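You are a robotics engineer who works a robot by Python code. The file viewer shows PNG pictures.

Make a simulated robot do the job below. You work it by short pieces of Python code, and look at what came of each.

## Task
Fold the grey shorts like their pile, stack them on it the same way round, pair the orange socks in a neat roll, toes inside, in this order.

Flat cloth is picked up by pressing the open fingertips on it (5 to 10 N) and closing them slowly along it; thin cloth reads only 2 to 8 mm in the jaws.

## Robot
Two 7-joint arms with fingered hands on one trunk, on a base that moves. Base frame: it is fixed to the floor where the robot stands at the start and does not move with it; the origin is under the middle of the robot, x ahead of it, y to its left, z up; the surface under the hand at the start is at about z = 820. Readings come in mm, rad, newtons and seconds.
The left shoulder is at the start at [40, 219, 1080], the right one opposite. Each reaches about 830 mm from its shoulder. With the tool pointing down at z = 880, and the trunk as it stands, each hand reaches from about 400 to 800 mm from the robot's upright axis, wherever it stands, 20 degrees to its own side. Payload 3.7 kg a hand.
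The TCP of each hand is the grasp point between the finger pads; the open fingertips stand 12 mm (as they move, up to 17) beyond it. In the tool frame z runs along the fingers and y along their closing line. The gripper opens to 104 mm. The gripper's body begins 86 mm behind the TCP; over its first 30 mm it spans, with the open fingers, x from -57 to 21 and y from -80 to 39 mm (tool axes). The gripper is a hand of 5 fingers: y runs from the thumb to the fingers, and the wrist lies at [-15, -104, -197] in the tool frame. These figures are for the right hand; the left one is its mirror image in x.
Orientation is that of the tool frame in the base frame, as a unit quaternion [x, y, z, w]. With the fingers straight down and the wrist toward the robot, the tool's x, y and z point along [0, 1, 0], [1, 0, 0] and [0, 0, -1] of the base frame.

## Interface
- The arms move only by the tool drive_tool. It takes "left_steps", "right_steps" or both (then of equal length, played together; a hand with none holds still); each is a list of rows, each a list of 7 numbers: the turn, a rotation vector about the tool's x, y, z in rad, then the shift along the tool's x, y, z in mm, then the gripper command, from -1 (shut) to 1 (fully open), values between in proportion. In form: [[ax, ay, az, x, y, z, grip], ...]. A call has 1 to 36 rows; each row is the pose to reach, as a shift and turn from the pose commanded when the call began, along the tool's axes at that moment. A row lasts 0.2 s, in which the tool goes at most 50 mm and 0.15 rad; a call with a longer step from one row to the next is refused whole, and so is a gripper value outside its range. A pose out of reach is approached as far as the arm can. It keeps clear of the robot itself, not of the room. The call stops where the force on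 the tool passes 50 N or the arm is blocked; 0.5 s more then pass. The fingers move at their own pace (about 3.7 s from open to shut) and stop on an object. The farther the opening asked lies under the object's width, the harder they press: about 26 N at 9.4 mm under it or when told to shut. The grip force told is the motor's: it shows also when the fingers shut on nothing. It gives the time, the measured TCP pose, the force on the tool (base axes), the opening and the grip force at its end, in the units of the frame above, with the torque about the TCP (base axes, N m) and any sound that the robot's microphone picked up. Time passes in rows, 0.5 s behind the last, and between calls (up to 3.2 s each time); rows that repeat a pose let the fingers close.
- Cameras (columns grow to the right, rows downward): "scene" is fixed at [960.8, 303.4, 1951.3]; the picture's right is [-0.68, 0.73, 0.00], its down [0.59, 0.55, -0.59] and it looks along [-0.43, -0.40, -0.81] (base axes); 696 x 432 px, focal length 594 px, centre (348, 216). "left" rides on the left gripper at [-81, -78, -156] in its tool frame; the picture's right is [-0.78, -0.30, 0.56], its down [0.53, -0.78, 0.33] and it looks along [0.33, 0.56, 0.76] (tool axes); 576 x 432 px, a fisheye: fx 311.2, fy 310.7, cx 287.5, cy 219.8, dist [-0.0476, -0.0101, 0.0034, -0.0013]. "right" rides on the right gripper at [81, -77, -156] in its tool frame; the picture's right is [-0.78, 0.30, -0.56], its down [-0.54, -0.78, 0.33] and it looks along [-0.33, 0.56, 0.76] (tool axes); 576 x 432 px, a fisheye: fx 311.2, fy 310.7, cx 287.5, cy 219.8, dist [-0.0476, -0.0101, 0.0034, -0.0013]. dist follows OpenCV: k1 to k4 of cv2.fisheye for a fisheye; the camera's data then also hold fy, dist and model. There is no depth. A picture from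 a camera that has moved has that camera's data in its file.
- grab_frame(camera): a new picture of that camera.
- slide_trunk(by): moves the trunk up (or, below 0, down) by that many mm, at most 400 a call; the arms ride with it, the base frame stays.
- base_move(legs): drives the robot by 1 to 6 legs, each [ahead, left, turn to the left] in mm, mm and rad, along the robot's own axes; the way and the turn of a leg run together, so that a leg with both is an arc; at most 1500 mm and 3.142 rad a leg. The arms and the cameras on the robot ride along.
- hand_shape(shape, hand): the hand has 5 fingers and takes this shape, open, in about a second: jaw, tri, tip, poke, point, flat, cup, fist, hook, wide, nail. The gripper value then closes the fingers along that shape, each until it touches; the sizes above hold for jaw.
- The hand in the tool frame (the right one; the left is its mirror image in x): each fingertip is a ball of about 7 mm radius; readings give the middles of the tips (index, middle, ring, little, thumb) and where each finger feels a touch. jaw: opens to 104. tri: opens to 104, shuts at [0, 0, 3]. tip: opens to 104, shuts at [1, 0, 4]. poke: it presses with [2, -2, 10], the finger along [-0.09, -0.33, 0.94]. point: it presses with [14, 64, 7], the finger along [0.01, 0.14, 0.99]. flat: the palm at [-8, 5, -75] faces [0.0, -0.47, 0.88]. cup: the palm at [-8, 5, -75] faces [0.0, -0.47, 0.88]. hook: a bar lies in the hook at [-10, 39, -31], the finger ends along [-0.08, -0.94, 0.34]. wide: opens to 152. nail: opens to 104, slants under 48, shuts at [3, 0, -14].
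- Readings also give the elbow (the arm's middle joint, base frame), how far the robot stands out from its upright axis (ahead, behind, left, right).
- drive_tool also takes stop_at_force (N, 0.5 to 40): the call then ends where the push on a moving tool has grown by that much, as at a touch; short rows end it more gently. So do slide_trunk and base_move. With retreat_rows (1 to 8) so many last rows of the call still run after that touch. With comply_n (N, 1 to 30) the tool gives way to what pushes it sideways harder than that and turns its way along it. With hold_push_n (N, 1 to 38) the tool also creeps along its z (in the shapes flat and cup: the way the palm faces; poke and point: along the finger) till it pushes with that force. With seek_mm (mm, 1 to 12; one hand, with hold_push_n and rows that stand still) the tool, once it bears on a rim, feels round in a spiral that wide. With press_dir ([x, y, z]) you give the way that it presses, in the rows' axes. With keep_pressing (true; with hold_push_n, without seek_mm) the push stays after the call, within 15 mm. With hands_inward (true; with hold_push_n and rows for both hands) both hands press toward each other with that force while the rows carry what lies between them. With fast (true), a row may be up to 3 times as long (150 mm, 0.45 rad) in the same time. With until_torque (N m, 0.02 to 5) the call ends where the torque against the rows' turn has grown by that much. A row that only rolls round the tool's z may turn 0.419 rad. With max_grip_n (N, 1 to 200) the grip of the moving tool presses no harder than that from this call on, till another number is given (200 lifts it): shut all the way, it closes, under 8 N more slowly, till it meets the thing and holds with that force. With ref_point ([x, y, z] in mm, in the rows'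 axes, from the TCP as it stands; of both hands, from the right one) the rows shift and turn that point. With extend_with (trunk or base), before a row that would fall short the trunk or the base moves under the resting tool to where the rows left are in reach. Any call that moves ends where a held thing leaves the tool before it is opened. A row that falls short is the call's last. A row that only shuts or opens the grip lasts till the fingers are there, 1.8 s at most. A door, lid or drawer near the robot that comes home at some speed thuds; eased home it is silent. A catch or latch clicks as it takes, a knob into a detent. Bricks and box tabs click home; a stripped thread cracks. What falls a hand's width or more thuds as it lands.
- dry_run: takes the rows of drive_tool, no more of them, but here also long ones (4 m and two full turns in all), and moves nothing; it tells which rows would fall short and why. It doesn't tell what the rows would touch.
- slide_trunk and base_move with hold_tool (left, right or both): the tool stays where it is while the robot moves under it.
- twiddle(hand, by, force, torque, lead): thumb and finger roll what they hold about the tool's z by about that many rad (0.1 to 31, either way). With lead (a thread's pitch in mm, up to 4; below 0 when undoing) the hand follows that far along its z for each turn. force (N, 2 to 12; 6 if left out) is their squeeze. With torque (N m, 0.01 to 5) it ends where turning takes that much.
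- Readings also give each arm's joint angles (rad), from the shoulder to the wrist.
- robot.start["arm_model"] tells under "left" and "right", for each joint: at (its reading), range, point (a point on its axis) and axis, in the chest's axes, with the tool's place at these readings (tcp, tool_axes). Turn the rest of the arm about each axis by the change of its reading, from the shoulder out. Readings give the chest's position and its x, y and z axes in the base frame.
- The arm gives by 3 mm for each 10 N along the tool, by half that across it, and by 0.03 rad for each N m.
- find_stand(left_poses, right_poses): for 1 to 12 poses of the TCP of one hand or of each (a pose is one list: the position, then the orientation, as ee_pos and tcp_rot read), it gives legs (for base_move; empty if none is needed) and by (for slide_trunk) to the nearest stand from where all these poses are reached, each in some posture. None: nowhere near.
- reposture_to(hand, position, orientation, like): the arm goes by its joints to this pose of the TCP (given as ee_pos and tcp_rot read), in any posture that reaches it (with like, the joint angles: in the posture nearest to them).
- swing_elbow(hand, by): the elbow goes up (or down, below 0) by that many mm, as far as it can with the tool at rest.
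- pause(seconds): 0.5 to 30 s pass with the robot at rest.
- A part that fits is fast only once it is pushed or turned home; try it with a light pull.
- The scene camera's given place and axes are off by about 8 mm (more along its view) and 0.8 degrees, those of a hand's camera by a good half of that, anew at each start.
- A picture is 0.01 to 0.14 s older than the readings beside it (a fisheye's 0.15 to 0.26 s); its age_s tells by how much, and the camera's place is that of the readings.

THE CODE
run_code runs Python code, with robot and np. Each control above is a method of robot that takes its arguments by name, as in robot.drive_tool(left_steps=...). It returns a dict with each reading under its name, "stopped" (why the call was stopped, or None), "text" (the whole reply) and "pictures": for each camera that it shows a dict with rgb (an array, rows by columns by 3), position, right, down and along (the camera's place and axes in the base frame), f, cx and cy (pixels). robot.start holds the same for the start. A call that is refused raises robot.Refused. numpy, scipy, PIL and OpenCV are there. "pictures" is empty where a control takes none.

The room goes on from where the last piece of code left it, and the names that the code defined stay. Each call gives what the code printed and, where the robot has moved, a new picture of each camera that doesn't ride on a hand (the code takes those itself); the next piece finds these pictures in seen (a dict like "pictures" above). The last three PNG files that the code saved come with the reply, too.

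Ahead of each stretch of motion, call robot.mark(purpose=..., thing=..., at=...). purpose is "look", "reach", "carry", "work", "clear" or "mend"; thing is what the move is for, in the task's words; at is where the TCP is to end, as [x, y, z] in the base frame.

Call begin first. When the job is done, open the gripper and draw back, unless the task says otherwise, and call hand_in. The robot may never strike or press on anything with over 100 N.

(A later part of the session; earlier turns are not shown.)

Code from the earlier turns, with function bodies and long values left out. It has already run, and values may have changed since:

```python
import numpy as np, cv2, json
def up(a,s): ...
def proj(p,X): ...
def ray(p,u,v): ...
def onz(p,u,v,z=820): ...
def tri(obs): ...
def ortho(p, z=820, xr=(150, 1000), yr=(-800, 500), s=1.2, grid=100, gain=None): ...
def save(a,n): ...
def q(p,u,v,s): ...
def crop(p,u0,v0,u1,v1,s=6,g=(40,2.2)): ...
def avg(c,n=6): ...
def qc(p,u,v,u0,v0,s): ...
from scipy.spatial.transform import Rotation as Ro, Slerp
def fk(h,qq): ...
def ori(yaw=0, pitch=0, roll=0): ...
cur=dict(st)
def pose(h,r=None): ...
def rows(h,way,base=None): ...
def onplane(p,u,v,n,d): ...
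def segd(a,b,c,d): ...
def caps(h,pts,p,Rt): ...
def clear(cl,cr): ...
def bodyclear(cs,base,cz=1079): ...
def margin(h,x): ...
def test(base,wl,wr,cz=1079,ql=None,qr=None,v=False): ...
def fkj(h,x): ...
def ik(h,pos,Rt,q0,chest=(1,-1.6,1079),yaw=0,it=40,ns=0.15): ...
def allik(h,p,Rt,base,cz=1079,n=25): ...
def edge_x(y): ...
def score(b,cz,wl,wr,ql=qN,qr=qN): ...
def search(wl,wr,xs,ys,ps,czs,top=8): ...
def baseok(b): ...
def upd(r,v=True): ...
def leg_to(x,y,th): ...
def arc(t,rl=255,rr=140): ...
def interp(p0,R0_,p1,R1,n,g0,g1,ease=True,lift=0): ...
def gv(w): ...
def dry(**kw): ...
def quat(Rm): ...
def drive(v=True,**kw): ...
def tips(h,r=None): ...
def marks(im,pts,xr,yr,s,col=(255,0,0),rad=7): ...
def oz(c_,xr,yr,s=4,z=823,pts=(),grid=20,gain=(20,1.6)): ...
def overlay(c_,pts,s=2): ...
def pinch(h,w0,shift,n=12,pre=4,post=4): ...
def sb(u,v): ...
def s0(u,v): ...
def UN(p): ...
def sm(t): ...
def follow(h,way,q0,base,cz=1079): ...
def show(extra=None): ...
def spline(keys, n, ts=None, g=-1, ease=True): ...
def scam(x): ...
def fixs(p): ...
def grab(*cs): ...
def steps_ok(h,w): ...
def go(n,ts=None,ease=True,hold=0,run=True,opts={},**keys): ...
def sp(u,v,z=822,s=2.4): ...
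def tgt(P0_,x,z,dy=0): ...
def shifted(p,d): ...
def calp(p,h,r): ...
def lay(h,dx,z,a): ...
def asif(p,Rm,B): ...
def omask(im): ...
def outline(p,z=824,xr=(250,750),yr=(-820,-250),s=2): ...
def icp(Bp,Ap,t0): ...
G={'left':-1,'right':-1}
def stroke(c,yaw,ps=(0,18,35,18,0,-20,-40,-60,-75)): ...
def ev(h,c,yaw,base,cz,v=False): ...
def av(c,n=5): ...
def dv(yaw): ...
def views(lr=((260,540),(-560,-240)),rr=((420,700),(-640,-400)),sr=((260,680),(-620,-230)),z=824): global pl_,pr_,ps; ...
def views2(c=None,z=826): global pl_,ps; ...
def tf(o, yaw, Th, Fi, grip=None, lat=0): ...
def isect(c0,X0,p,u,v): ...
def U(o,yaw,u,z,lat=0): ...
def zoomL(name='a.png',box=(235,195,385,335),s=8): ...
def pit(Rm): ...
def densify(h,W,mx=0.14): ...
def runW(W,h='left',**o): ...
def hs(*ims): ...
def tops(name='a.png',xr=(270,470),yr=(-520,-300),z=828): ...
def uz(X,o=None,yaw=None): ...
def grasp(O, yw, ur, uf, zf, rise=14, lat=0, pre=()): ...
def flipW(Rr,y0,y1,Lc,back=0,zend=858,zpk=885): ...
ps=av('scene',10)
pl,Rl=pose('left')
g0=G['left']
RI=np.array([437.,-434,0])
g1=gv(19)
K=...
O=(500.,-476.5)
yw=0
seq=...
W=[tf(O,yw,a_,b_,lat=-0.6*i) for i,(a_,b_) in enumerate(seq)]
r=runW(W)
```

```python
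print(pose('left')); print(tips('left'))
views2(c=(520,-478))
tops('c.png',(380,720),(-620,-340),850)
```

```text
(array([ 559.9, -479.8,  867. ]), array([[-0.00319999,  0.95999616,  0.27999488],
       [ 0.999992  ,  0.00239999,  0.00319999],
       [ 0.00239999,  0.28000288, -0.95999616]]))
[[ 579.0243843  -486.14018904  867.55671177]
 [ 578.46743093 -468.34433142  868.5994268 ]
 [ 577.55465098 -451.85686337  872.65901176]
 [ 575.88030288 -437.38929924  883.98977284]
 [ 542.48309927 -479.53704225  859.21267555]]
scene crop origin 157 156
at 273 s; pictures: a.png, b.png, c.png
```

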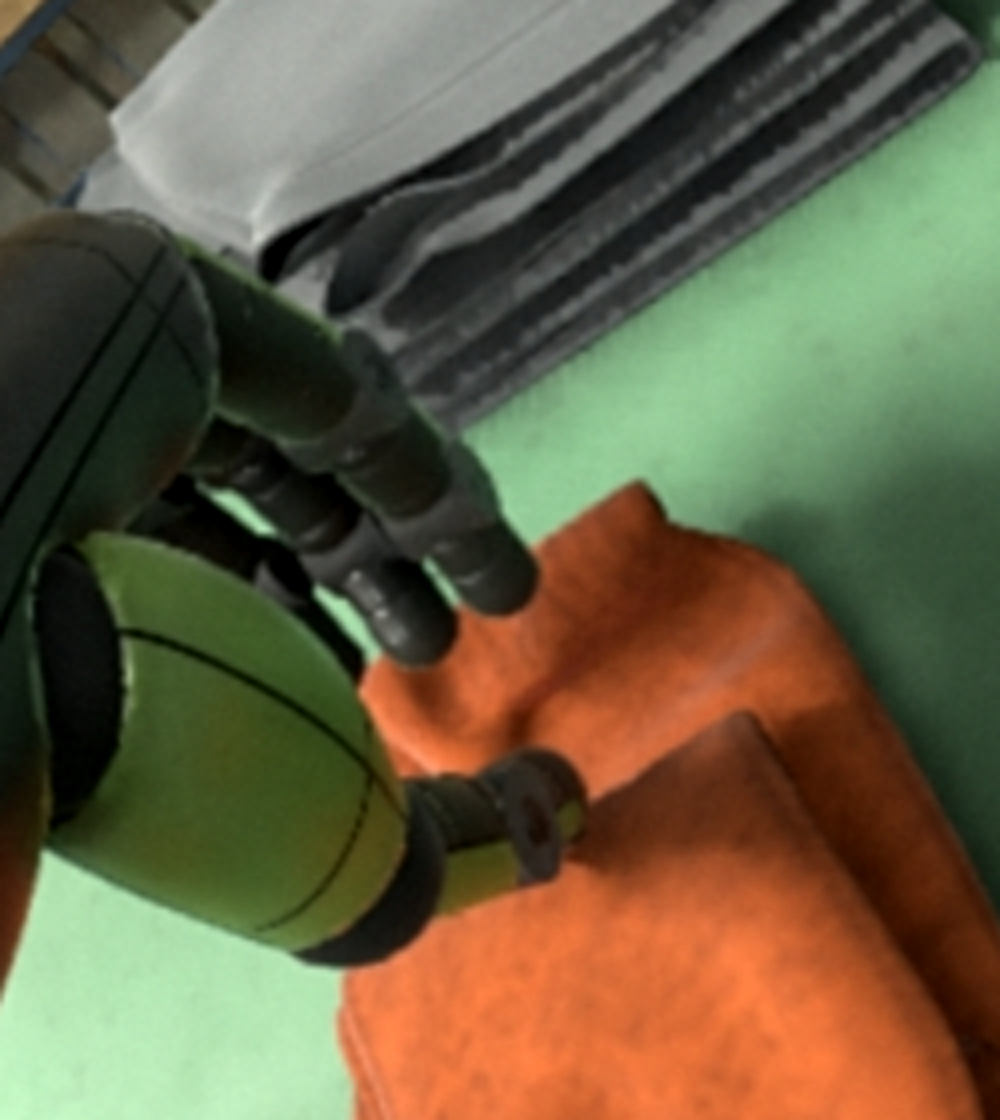

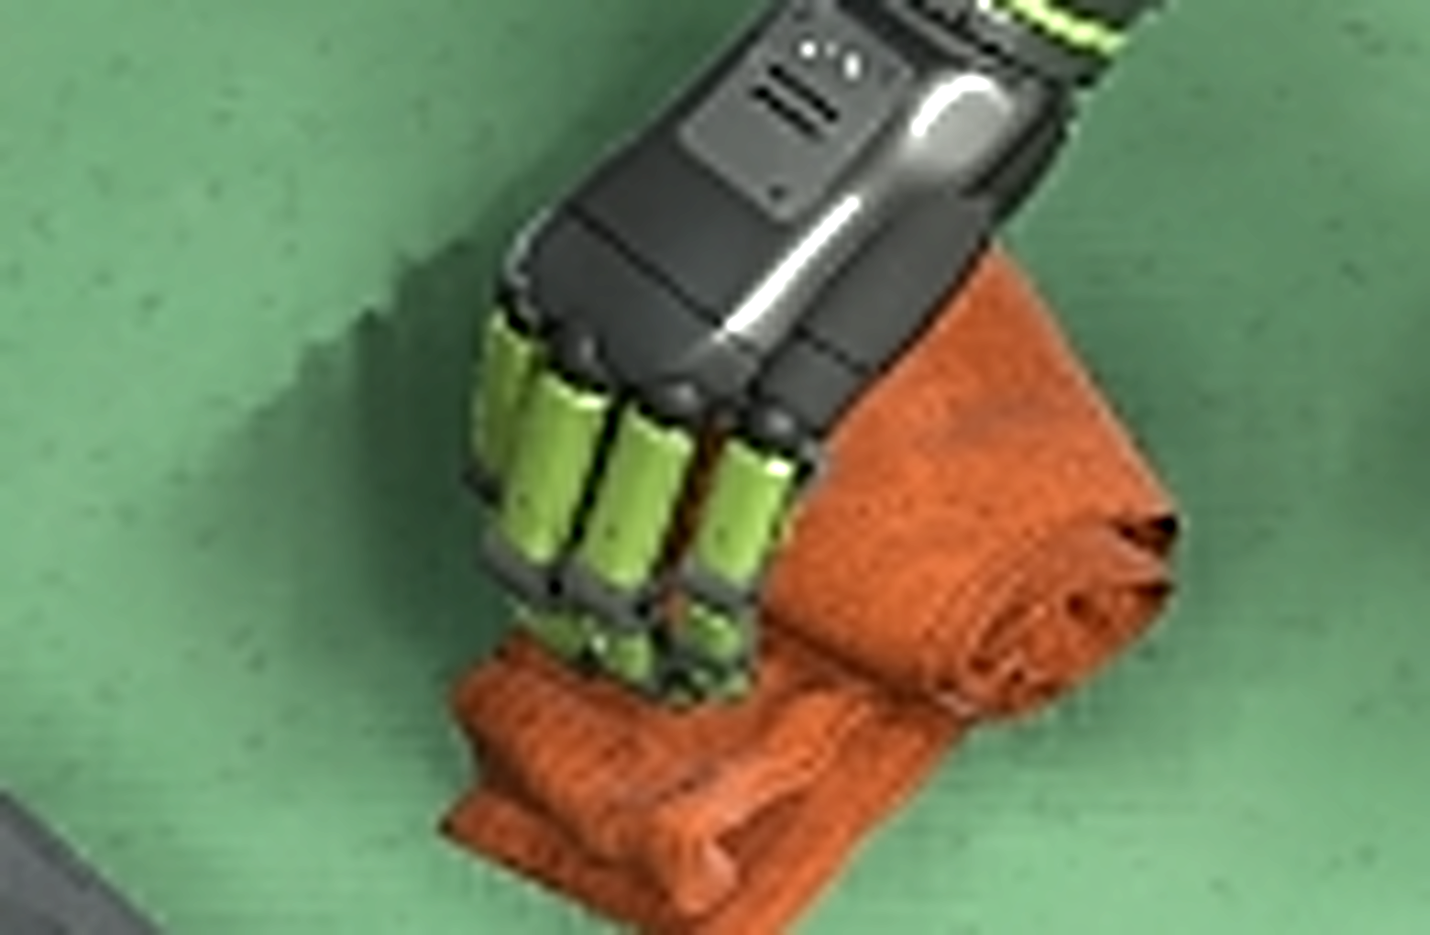

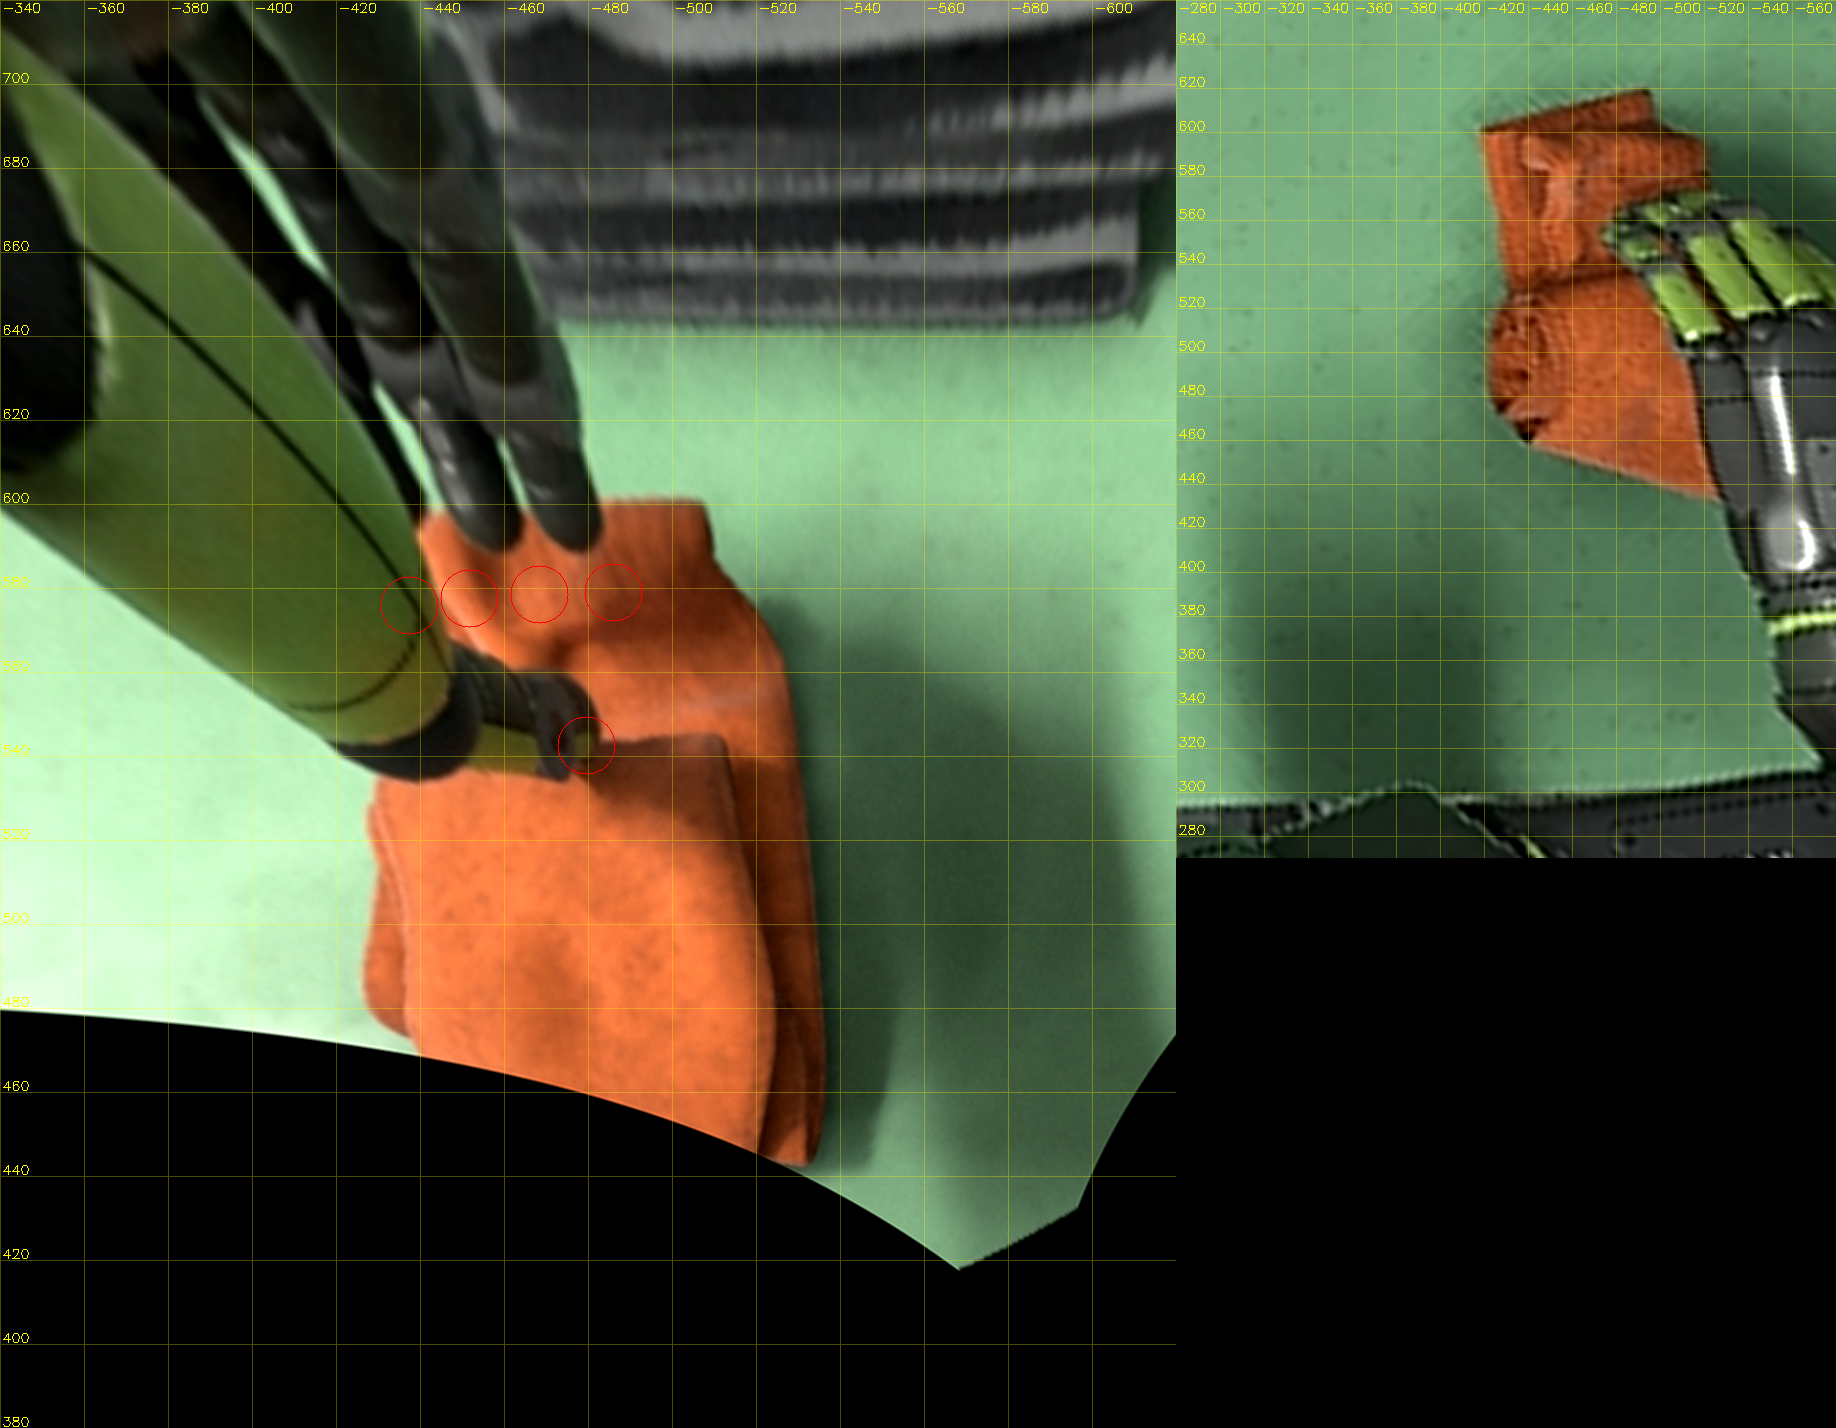

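```python
pr_=av('right',4)
print(pose('right'))
u,v=proj(pr_,np.array([520,-490,840.])); print(u,v)
save(crop(pr_,0,0,576,432,2,g=(10,1.3)),'a.png')
save(crop(ps,195,185,280,262,16,g=(15,1.4)),'b.png')
```

```text
(array([ 731.8, -672. ,  972.8]), array([[ 0.00219306,  0.98435628,  0.17617578],
       [ 0.99997097, -0.00344424,  0.0067964 ],
       [ 0.00729687,  0.17615576, -0.98433526]]))
-35.126814310563816 401.31537194756515
at 273 s; pictures: a.png, b.png
```

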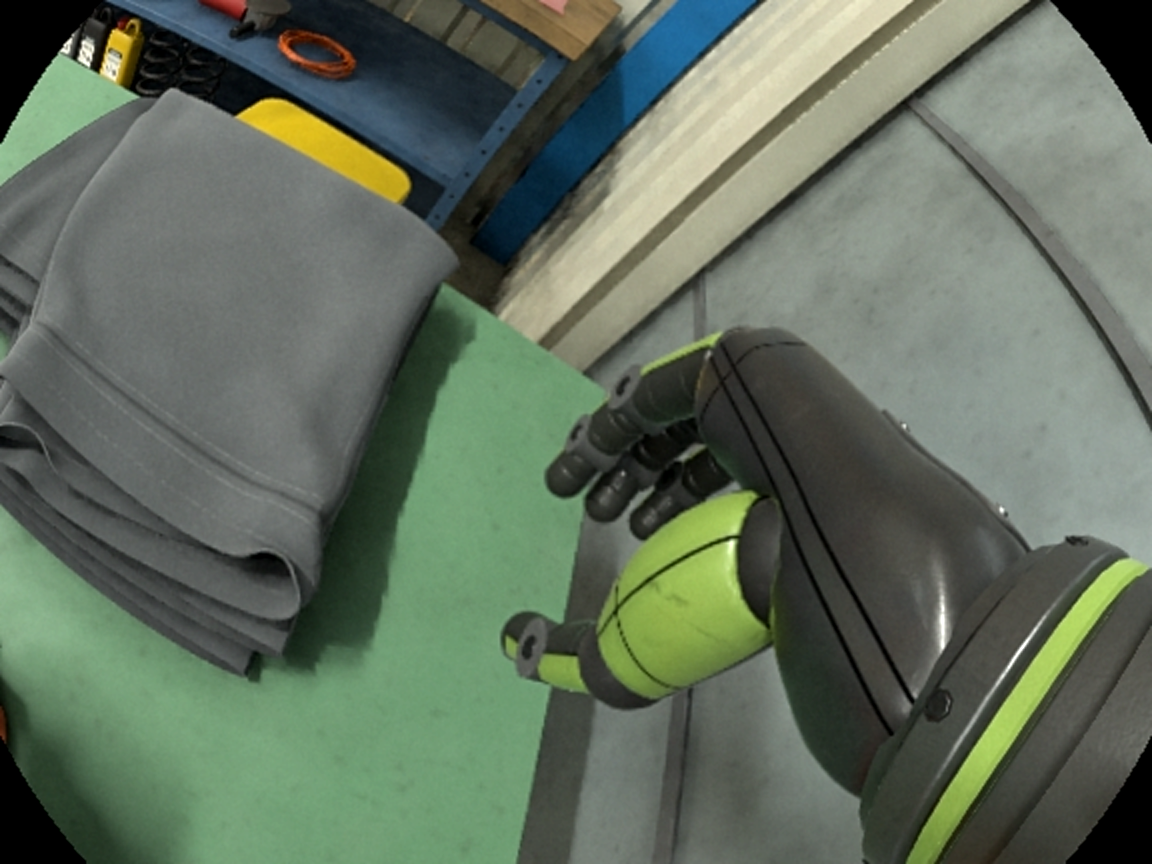

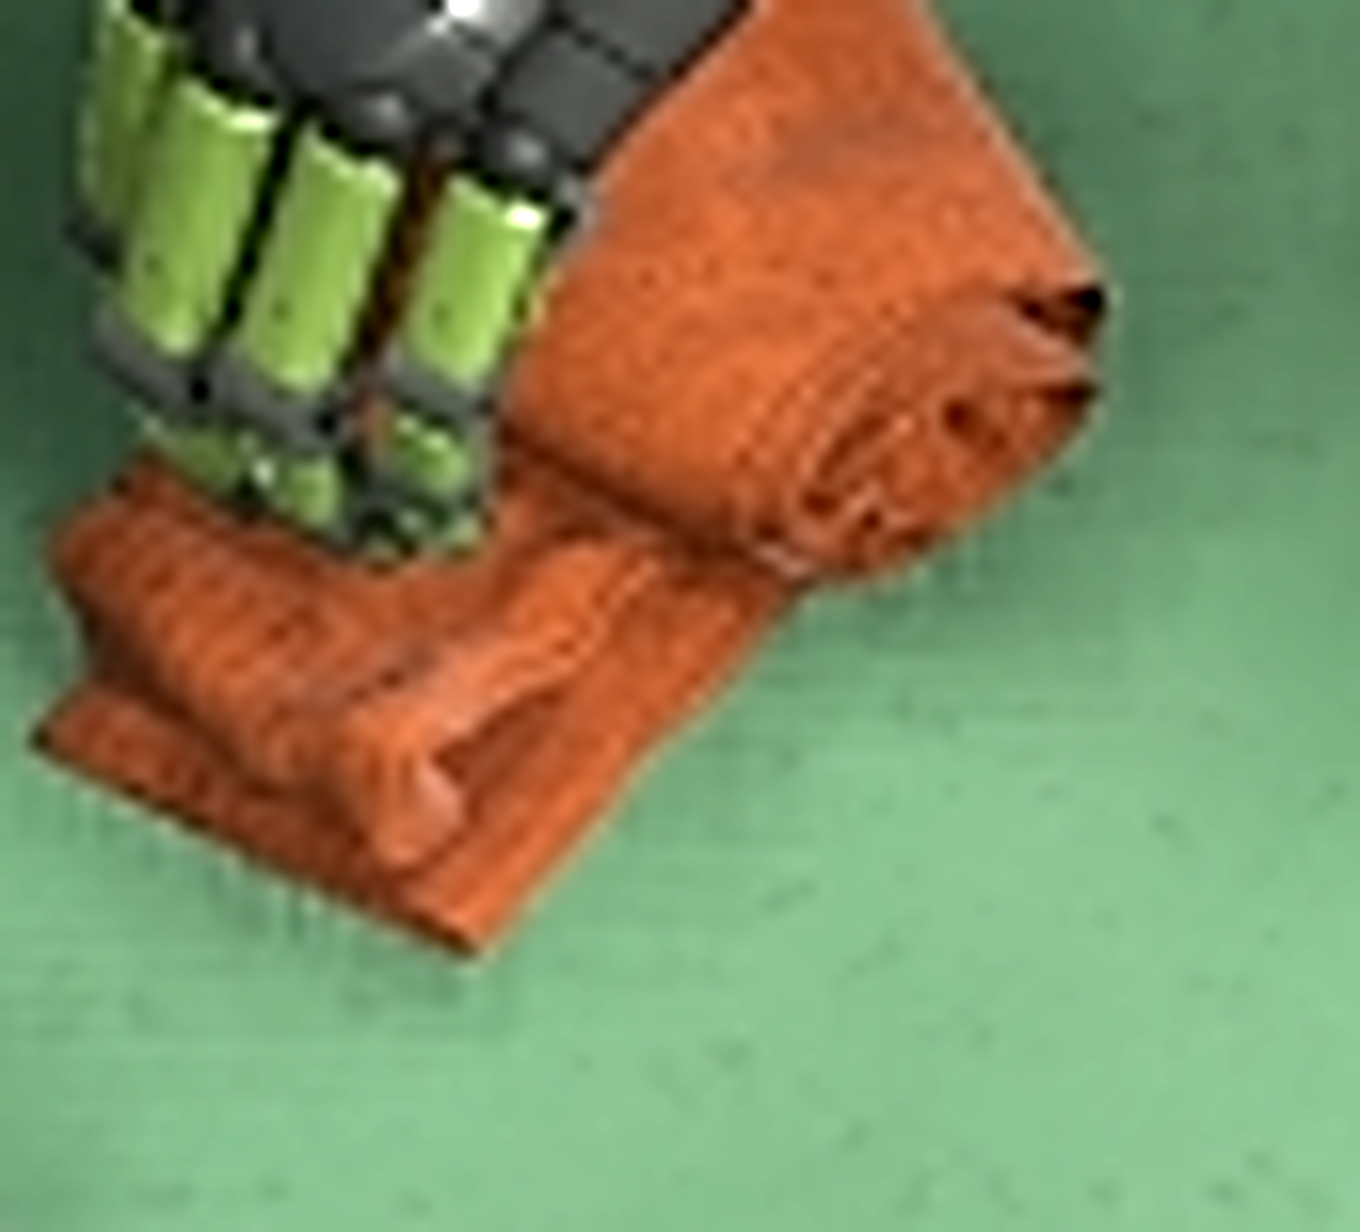

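```python
o=(0,-515.5); ya=3.0
print(U(o,ya,495,0))
robot.mark(purpose="reach",thing="orange socks (roll)",at=[492,-490,872])
ks=[((536,870),(578,876)),((522,876),(577,880)),((500,878),(572,882)),((470,877),(563,880)),((445,872),(555,875)),((433,864),(552,872))]
W=[tf(o,ya,a,b,lat=l) for (a,b),l in zip(ks,[6,4,2,0,0,0])]
r=runW(W)
print(tips('left').round(0))
views2(c=(520,-478))
tops('c.png',(380,660),(-600,-360),845)
```

```text
[ 494.3216197  -489.59370166    0.        ]
Traceback (most recent call last):
  File "code118", line 6, in <module>
    r=runW(W)
  File "code92", line 20, in runW
    W=densify(h,W); dd=dry(**{h:W}); print(len(W),'rows')
                       ~~~^^^^^^^^^
  File "code14", line 12, in dry
    r=robot.dry_run(**{h+'_steps':rows(h,w) for h,w in kw.items()})
Refused: 1.024396238822416 is not a number from -1 to 1
at 273 s; pictures: none, as the robot has not moved
```

```python
W=[(p,Rm,min(1.0,g)) for p,Rm,g in W]
r=runW(W)
print(tips('left').round(0))
views2(c=(520,-478))
tops('c.png',(380,660),(-600,-360),845)
```

```text
every row is in reach
15 rows
t 275.8 stopped None base [11.3, -455.9, -0.042] chest [15.4, -456.8, 1070.9]
  left [491.4, -489.5, 871.3] F [-0.2, -0.4, -0.1] w 97.7 g 0.0 q [1.64, 0.27, -1.67, 1.89, 0.89, -1.59, 1.74]
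  right [731.7, -672.1, 972.8] F [0.3, -0.1, -0.6] w 37.8 g 0.0 q [1.56, 0.43, -1.23, 1.0, 0.98, -1.12, 0.55]
   left joints allow a turn about the tool's z of : [4.014, -1.745]
[[ 549. -493.  872.]
 [ 550. -475.  872.]
 [ 549. -459.  875.]
 [ 544. -443.  895.]
 [ 432. -492.  865.]]
scene crop origin 157 156
at 276 s; pictures: scene, a.png, b.png, c.png
```

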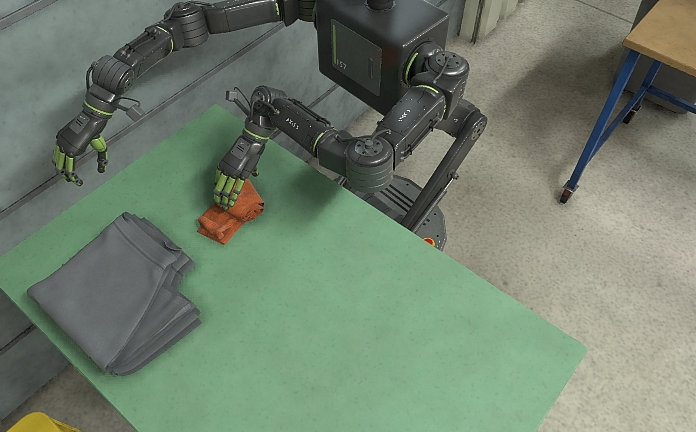

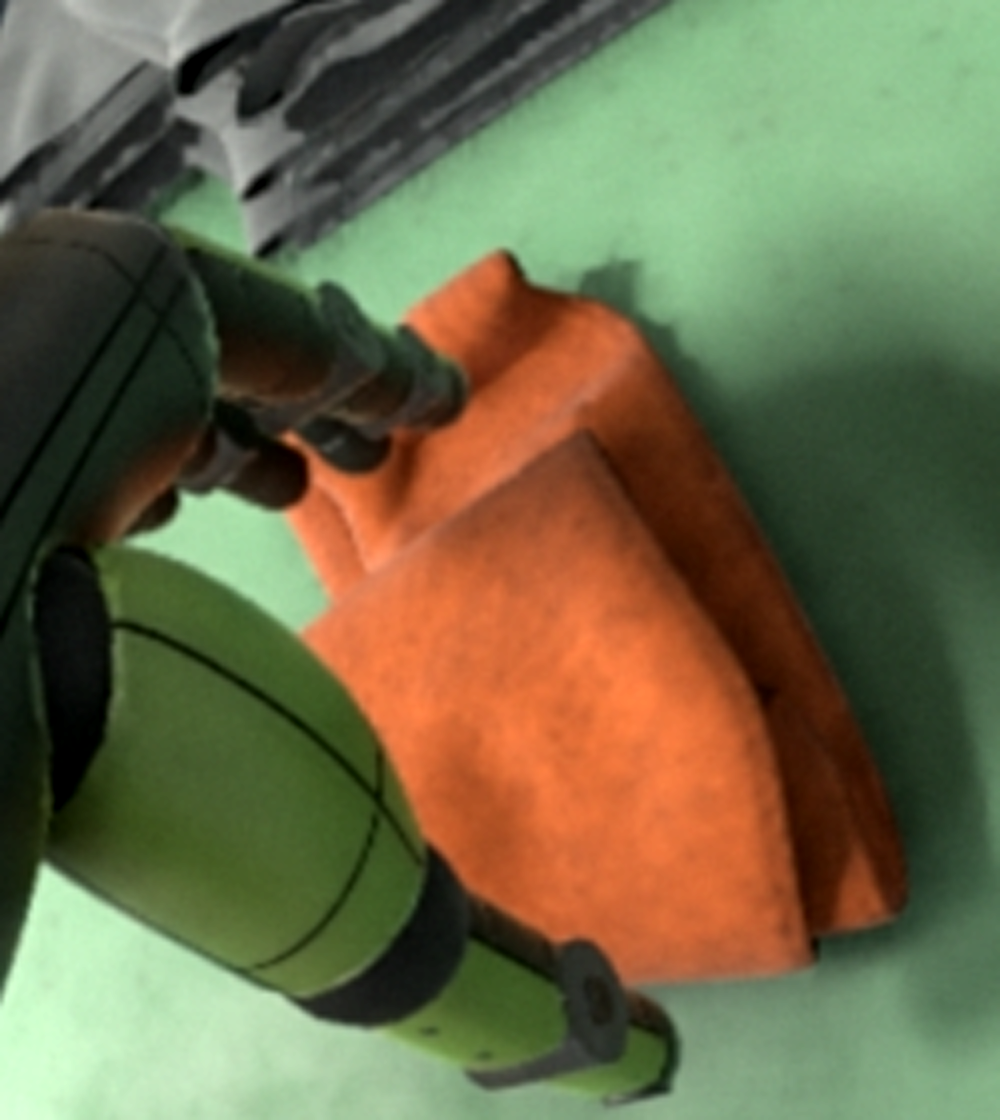

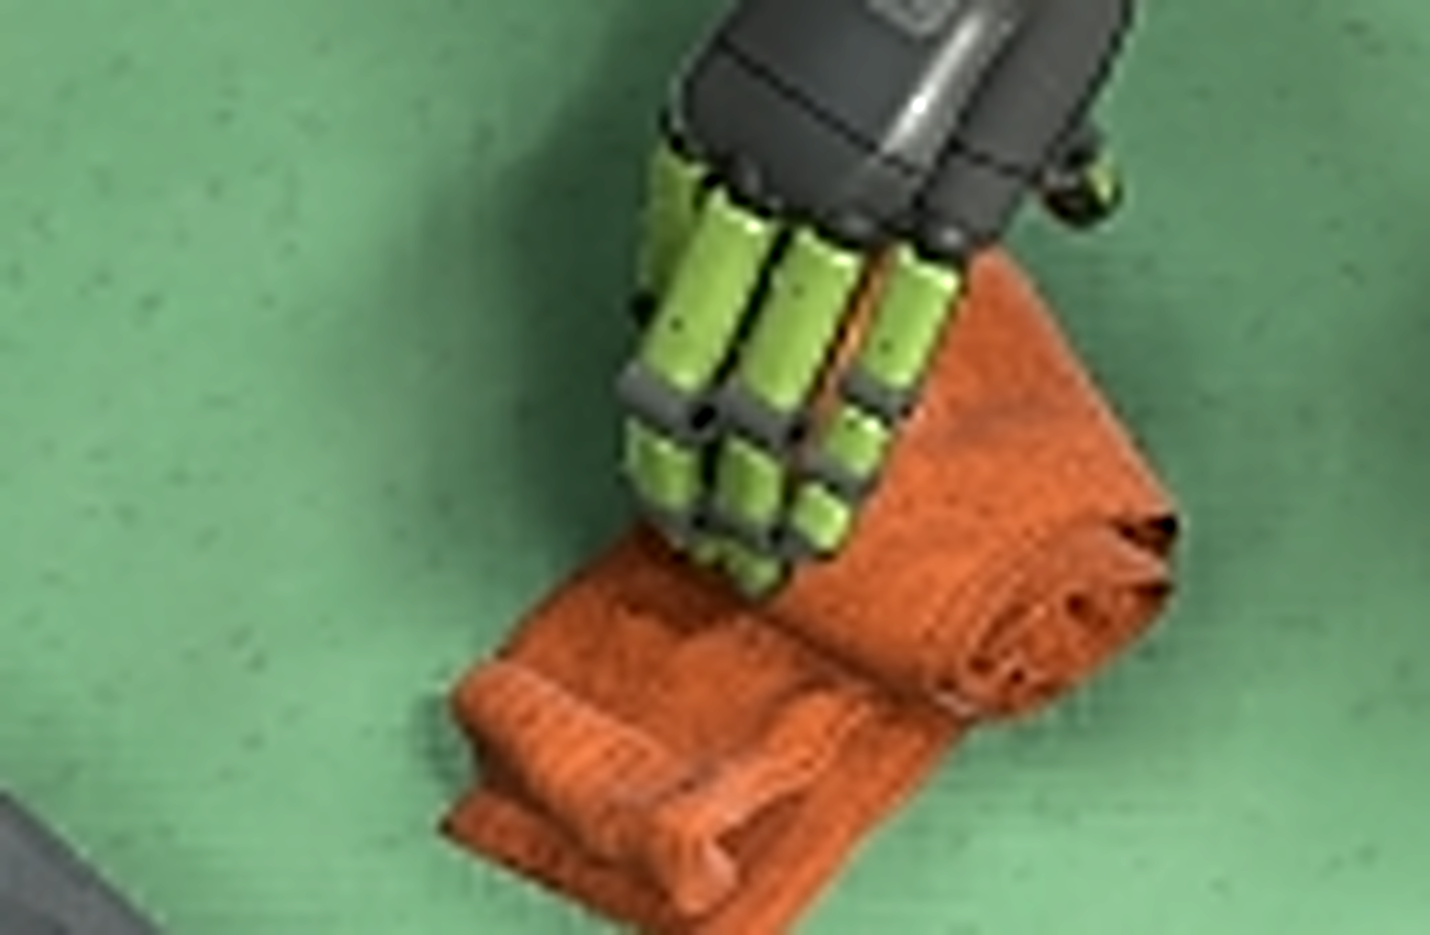

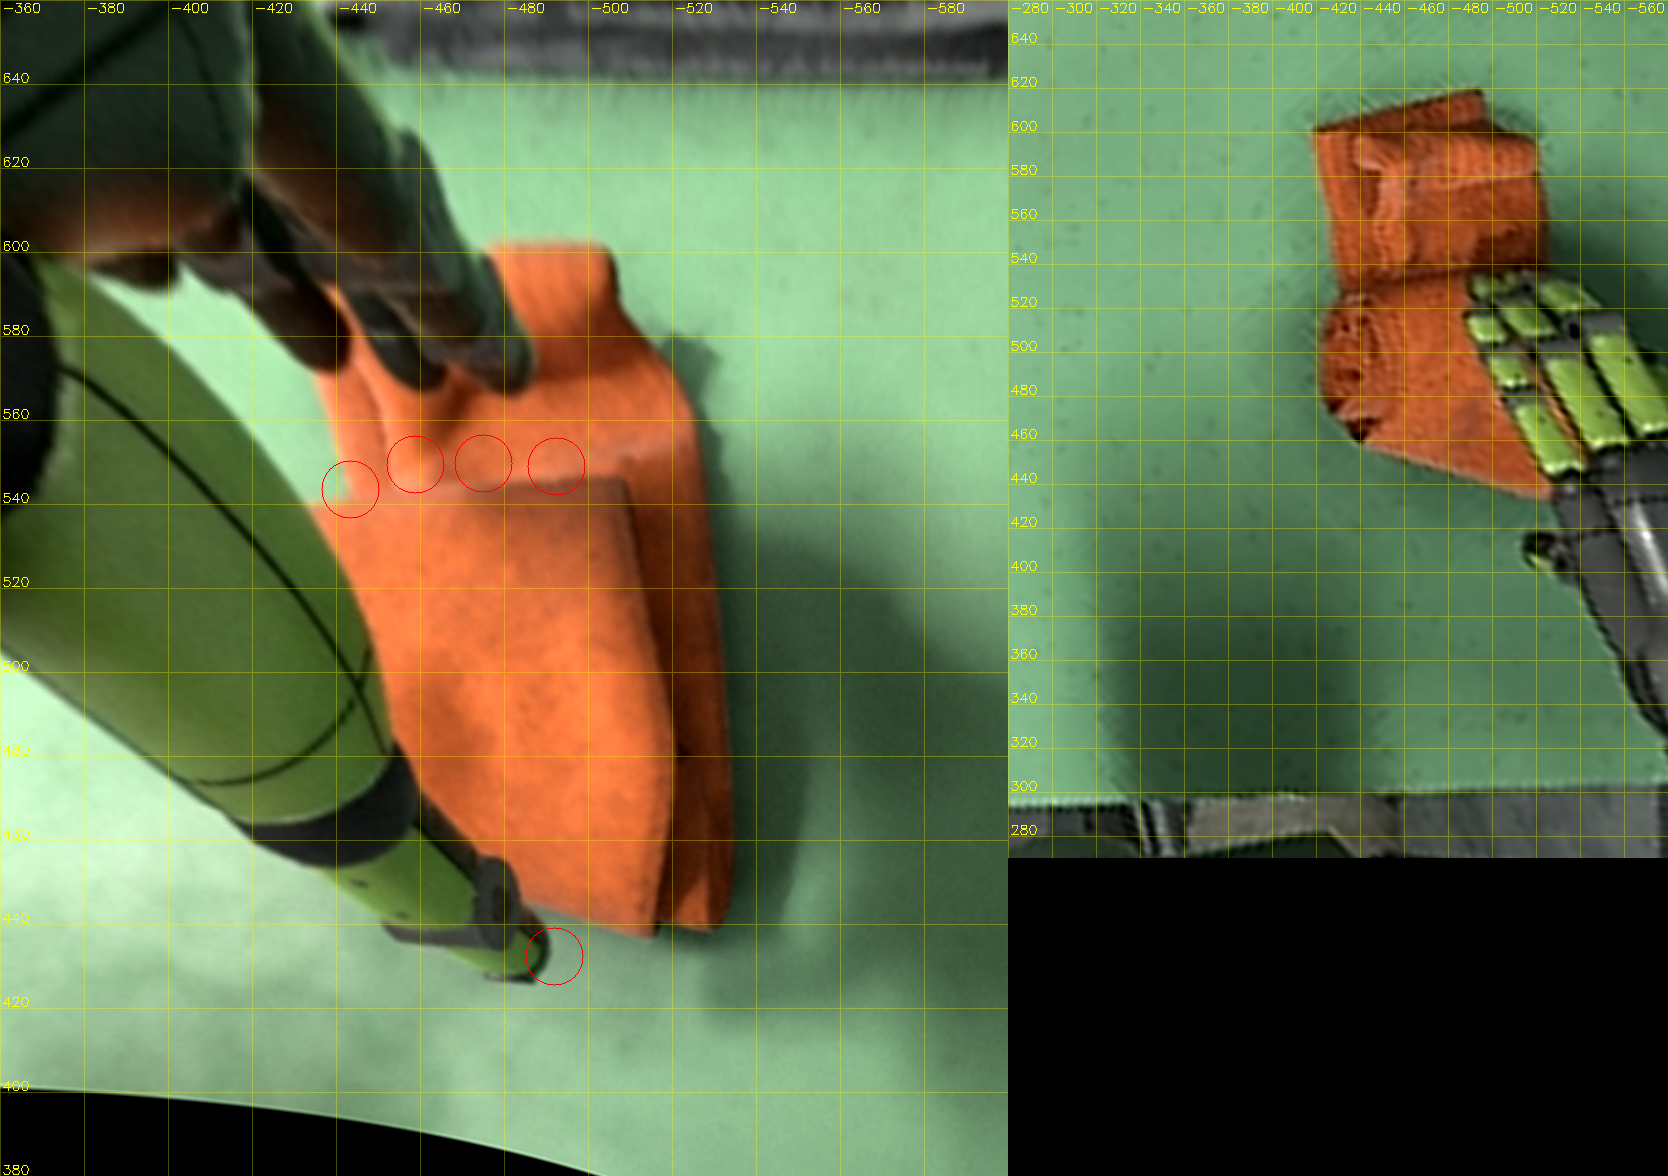

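```python
robot.mark(purpose="reach",thing="orange socks (roll)",at=[512,-489,845])
ks=[((427,848),(544,874)),((427,830),(540,873)),((440,828),(553,864)),((450,828),(558,849)),((462,828),(556,845)),((474,829),(551,845)),((484,831),(545,846)),((490,833),(540,847)),((490,833),(540,847))]
W=[tf(o,ya,a,b) for a,b in ks]; W=[(p,Rm,min(1.0,g)) for p,Rm,g in W]
r=runW(W,stop_at_force=None) if False else runW(W)
print(tips('left').round(0))
print([l for l in r['text'].split('\n') if 'touch' in l.lower()][:3])
views2(c=(520,-478))
tops('c.png',(380,660),(-600,-360),845)
```

```text
every row is in reach
19 rows
t 280.1 stopped None base [11.3, -455.9, -0.042] chest [15.5, -456.7, 1066.7]
  left [513.3, -488.5, 843.1] F [-0.1, 0.1, -0.1] w 25.1 g 2.4 q [1.61, 0.24, -1.82, 1.92, 0.61, -1.59, 1.88]
  right [731.8, -672.1, 972.8] F [0.4, 0.0, -0.1] w 37.8 g 0.1 q [1.57, 0.43, -1.23, 1.0, 0.98, -1.12, 0.54]
   left joints allow a turn about the tool's z of : [1.396, -1.396]
[[ 533. -493.  845.]
 [ 533. -477.  845.]
 [ 529. -459.  847.]
 [ 526. -446.  860.]
 [ 501. -490.  837.]]
[]
scene crop origin 157 156
at 281 s; pictures: scene, a.png, b.png, c.png
```

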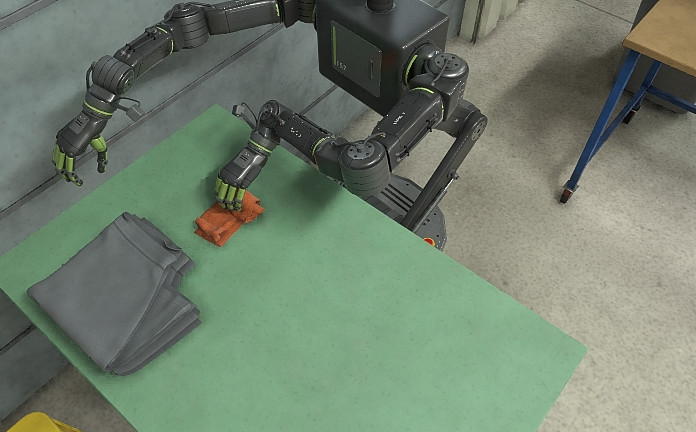

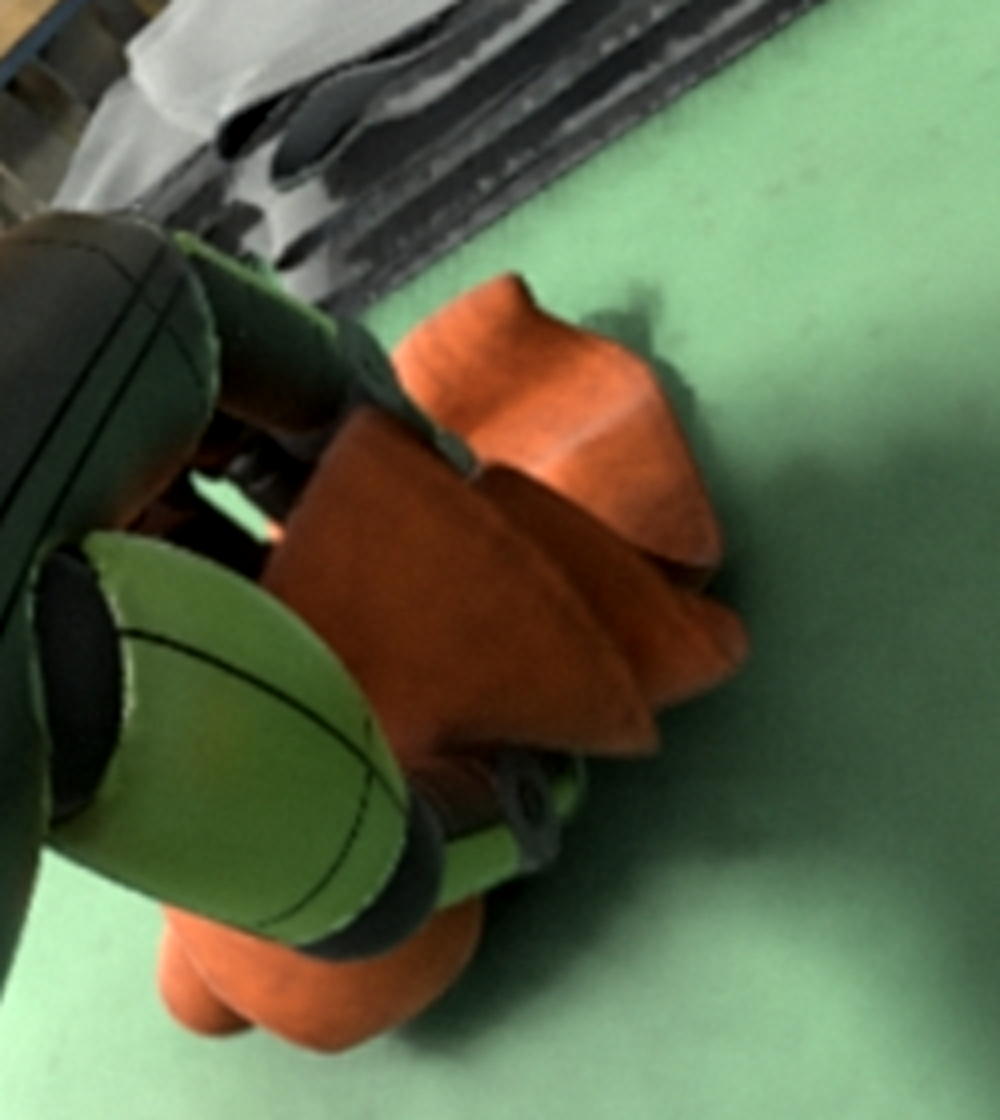

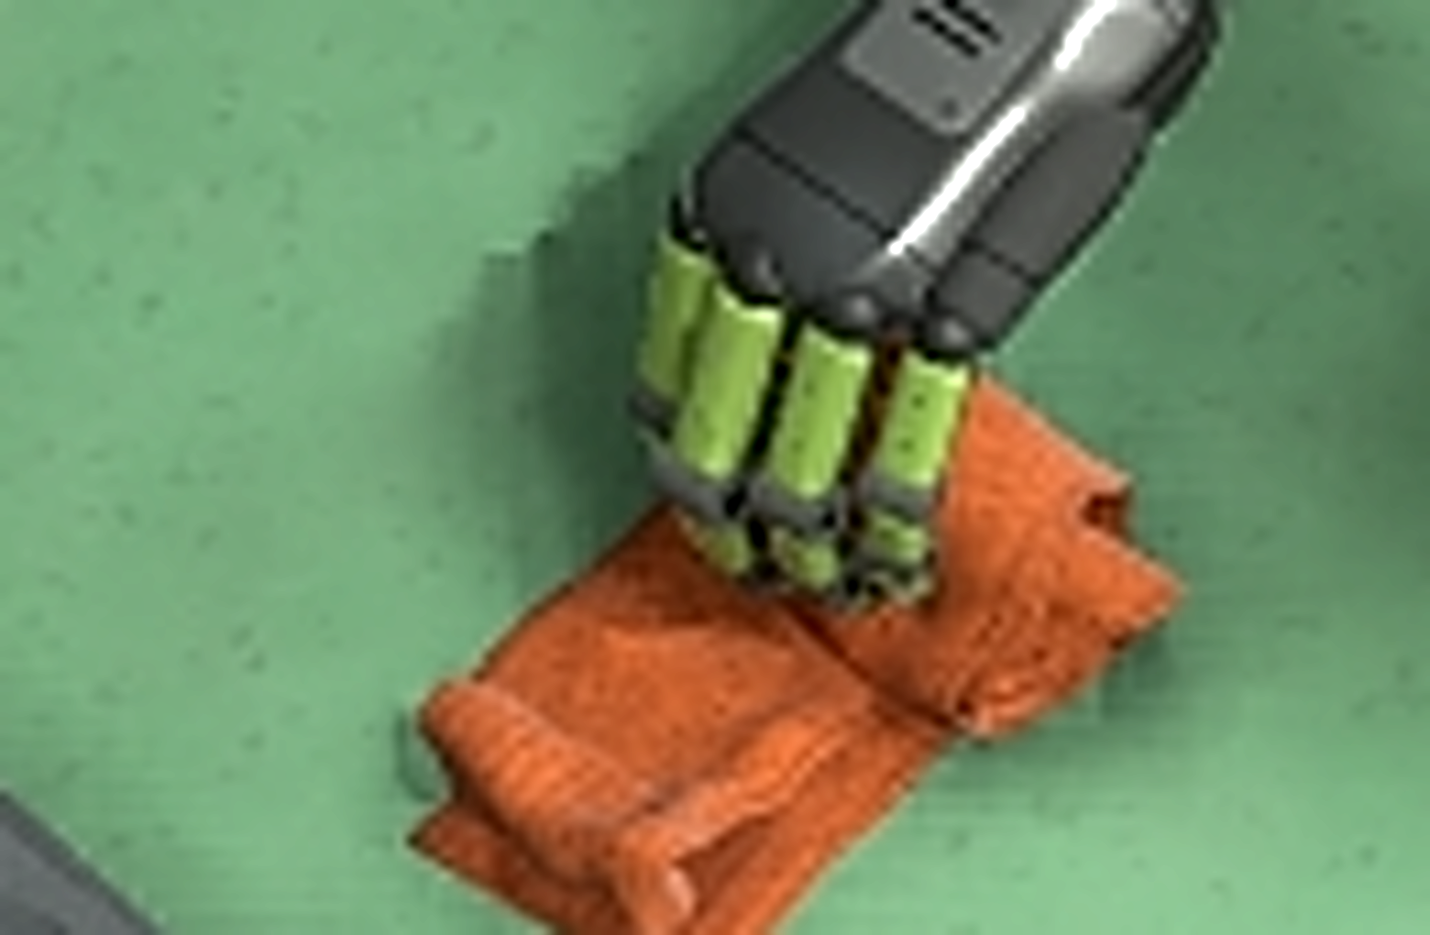

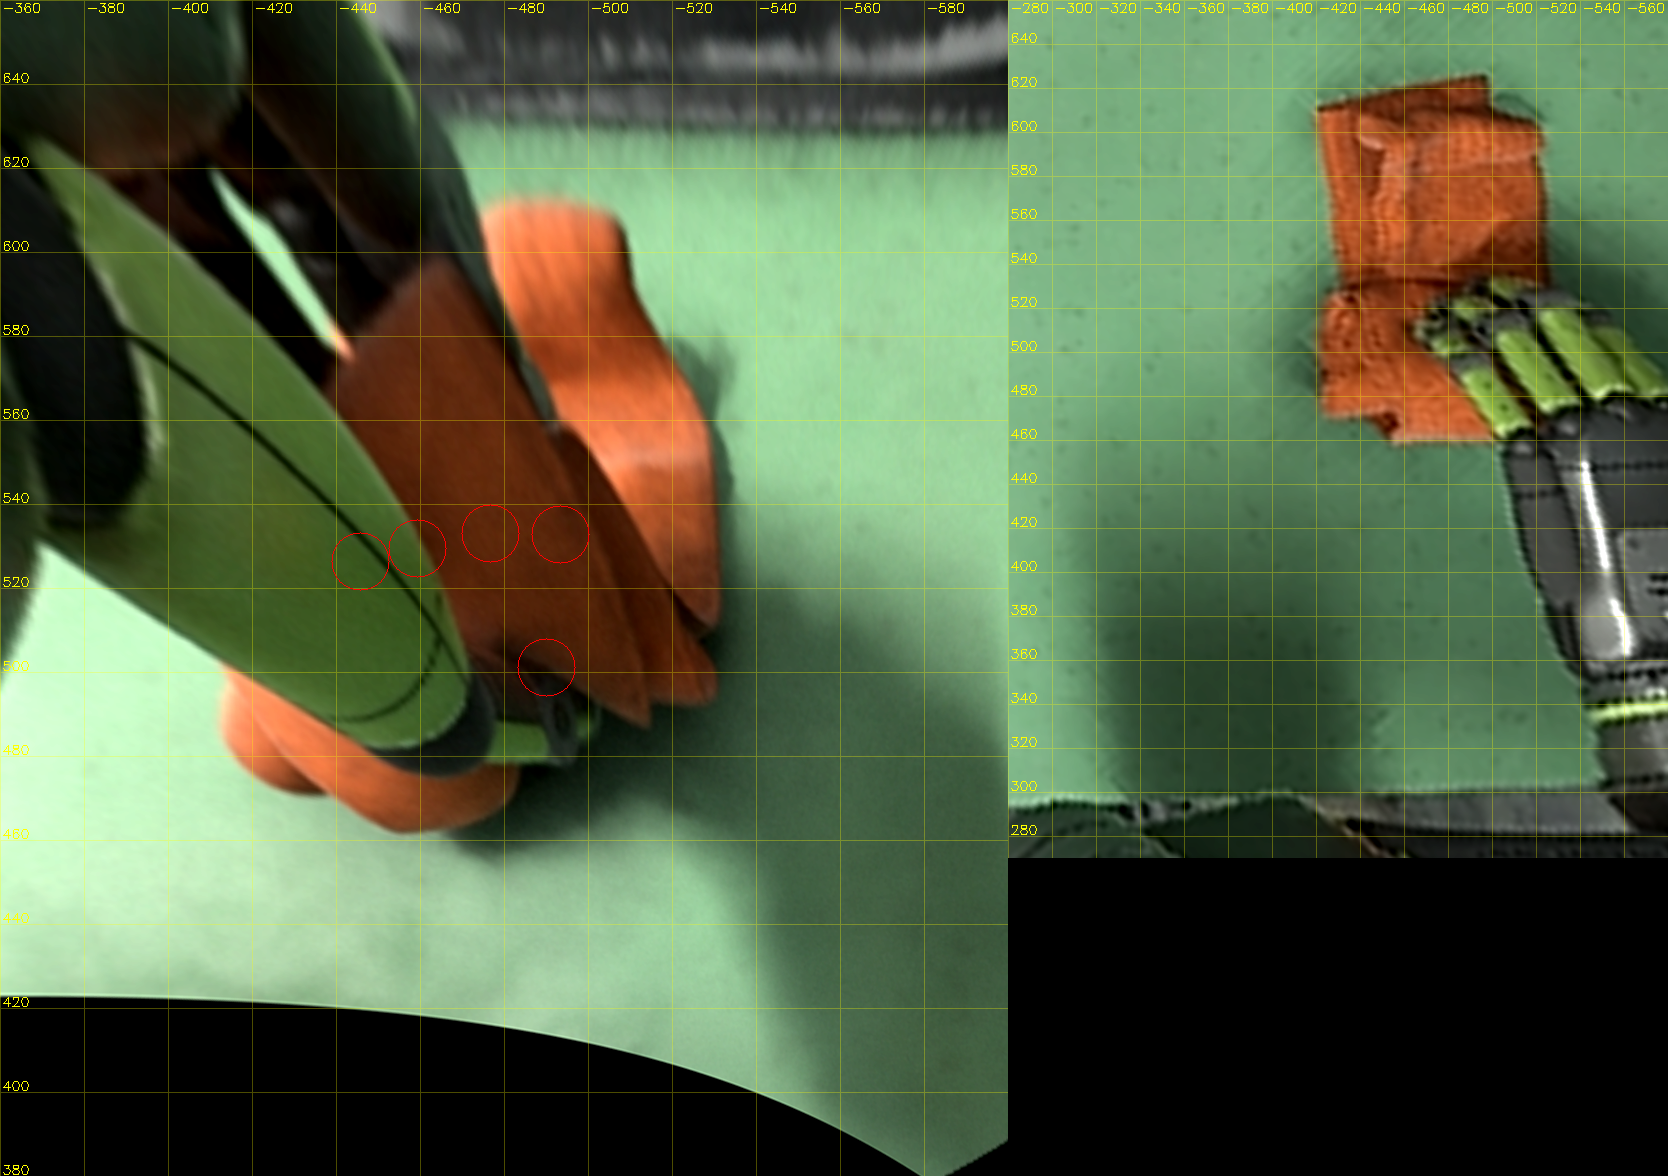

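```python
robot.mark(purpose="work",thing="orange socks (roll up the cuffs)",at=[508,-488,935])
g=gv(27)
p0,Rm0=pose('left')
r=go(12,left=[(np.array([514,-488.5,868.]),ori(3,9,0),g),(np.array([513,-488.5,902.]),ori(3,-12,0),g),(np.array([508,-488.5,935.]),ori(3,-35,0),g)])
print(tips('left').round(0))
pl_=av('left',3); ps=av('scene',5)
save(crop(pl_,120,60,520,432,3,g=(10,1.5)),'a.png')
save(crop(ps,170,135,300,250,10,g=(15,1.4)),'b.png')
```

```text
every row is in reach
t 283.4 stopped None base [11.3, -455.9, -0.042] chest [15.9, -456.8, 1066.8]
  left [507.7, -488.6, 935.0] F [-0.1, -0.5, -0.5] w 19.2 g 0.7 q [1.68, 0.14, -1.44, 1.17, 1.58, -1.74, 1.13]
  right [731.9, -672.2, 972.8] F [0.4, -0.2, -0.3] w 37.8 g 0.0 q [1.57, 0.43, -1.23, 1.0, 0.98, -1.12, 0.54]
   left joints allow a turn about the tool's z of : [1.92, -0.873]
[[ 520. -495.  922.]
 [ 519. -477.  921.]
 [ 516. -460.  927.]
 [ 524. -446.  937.]
 [ 493. -489.  943.]]
at 284 s; pictures: scene, a.png, b.png
```

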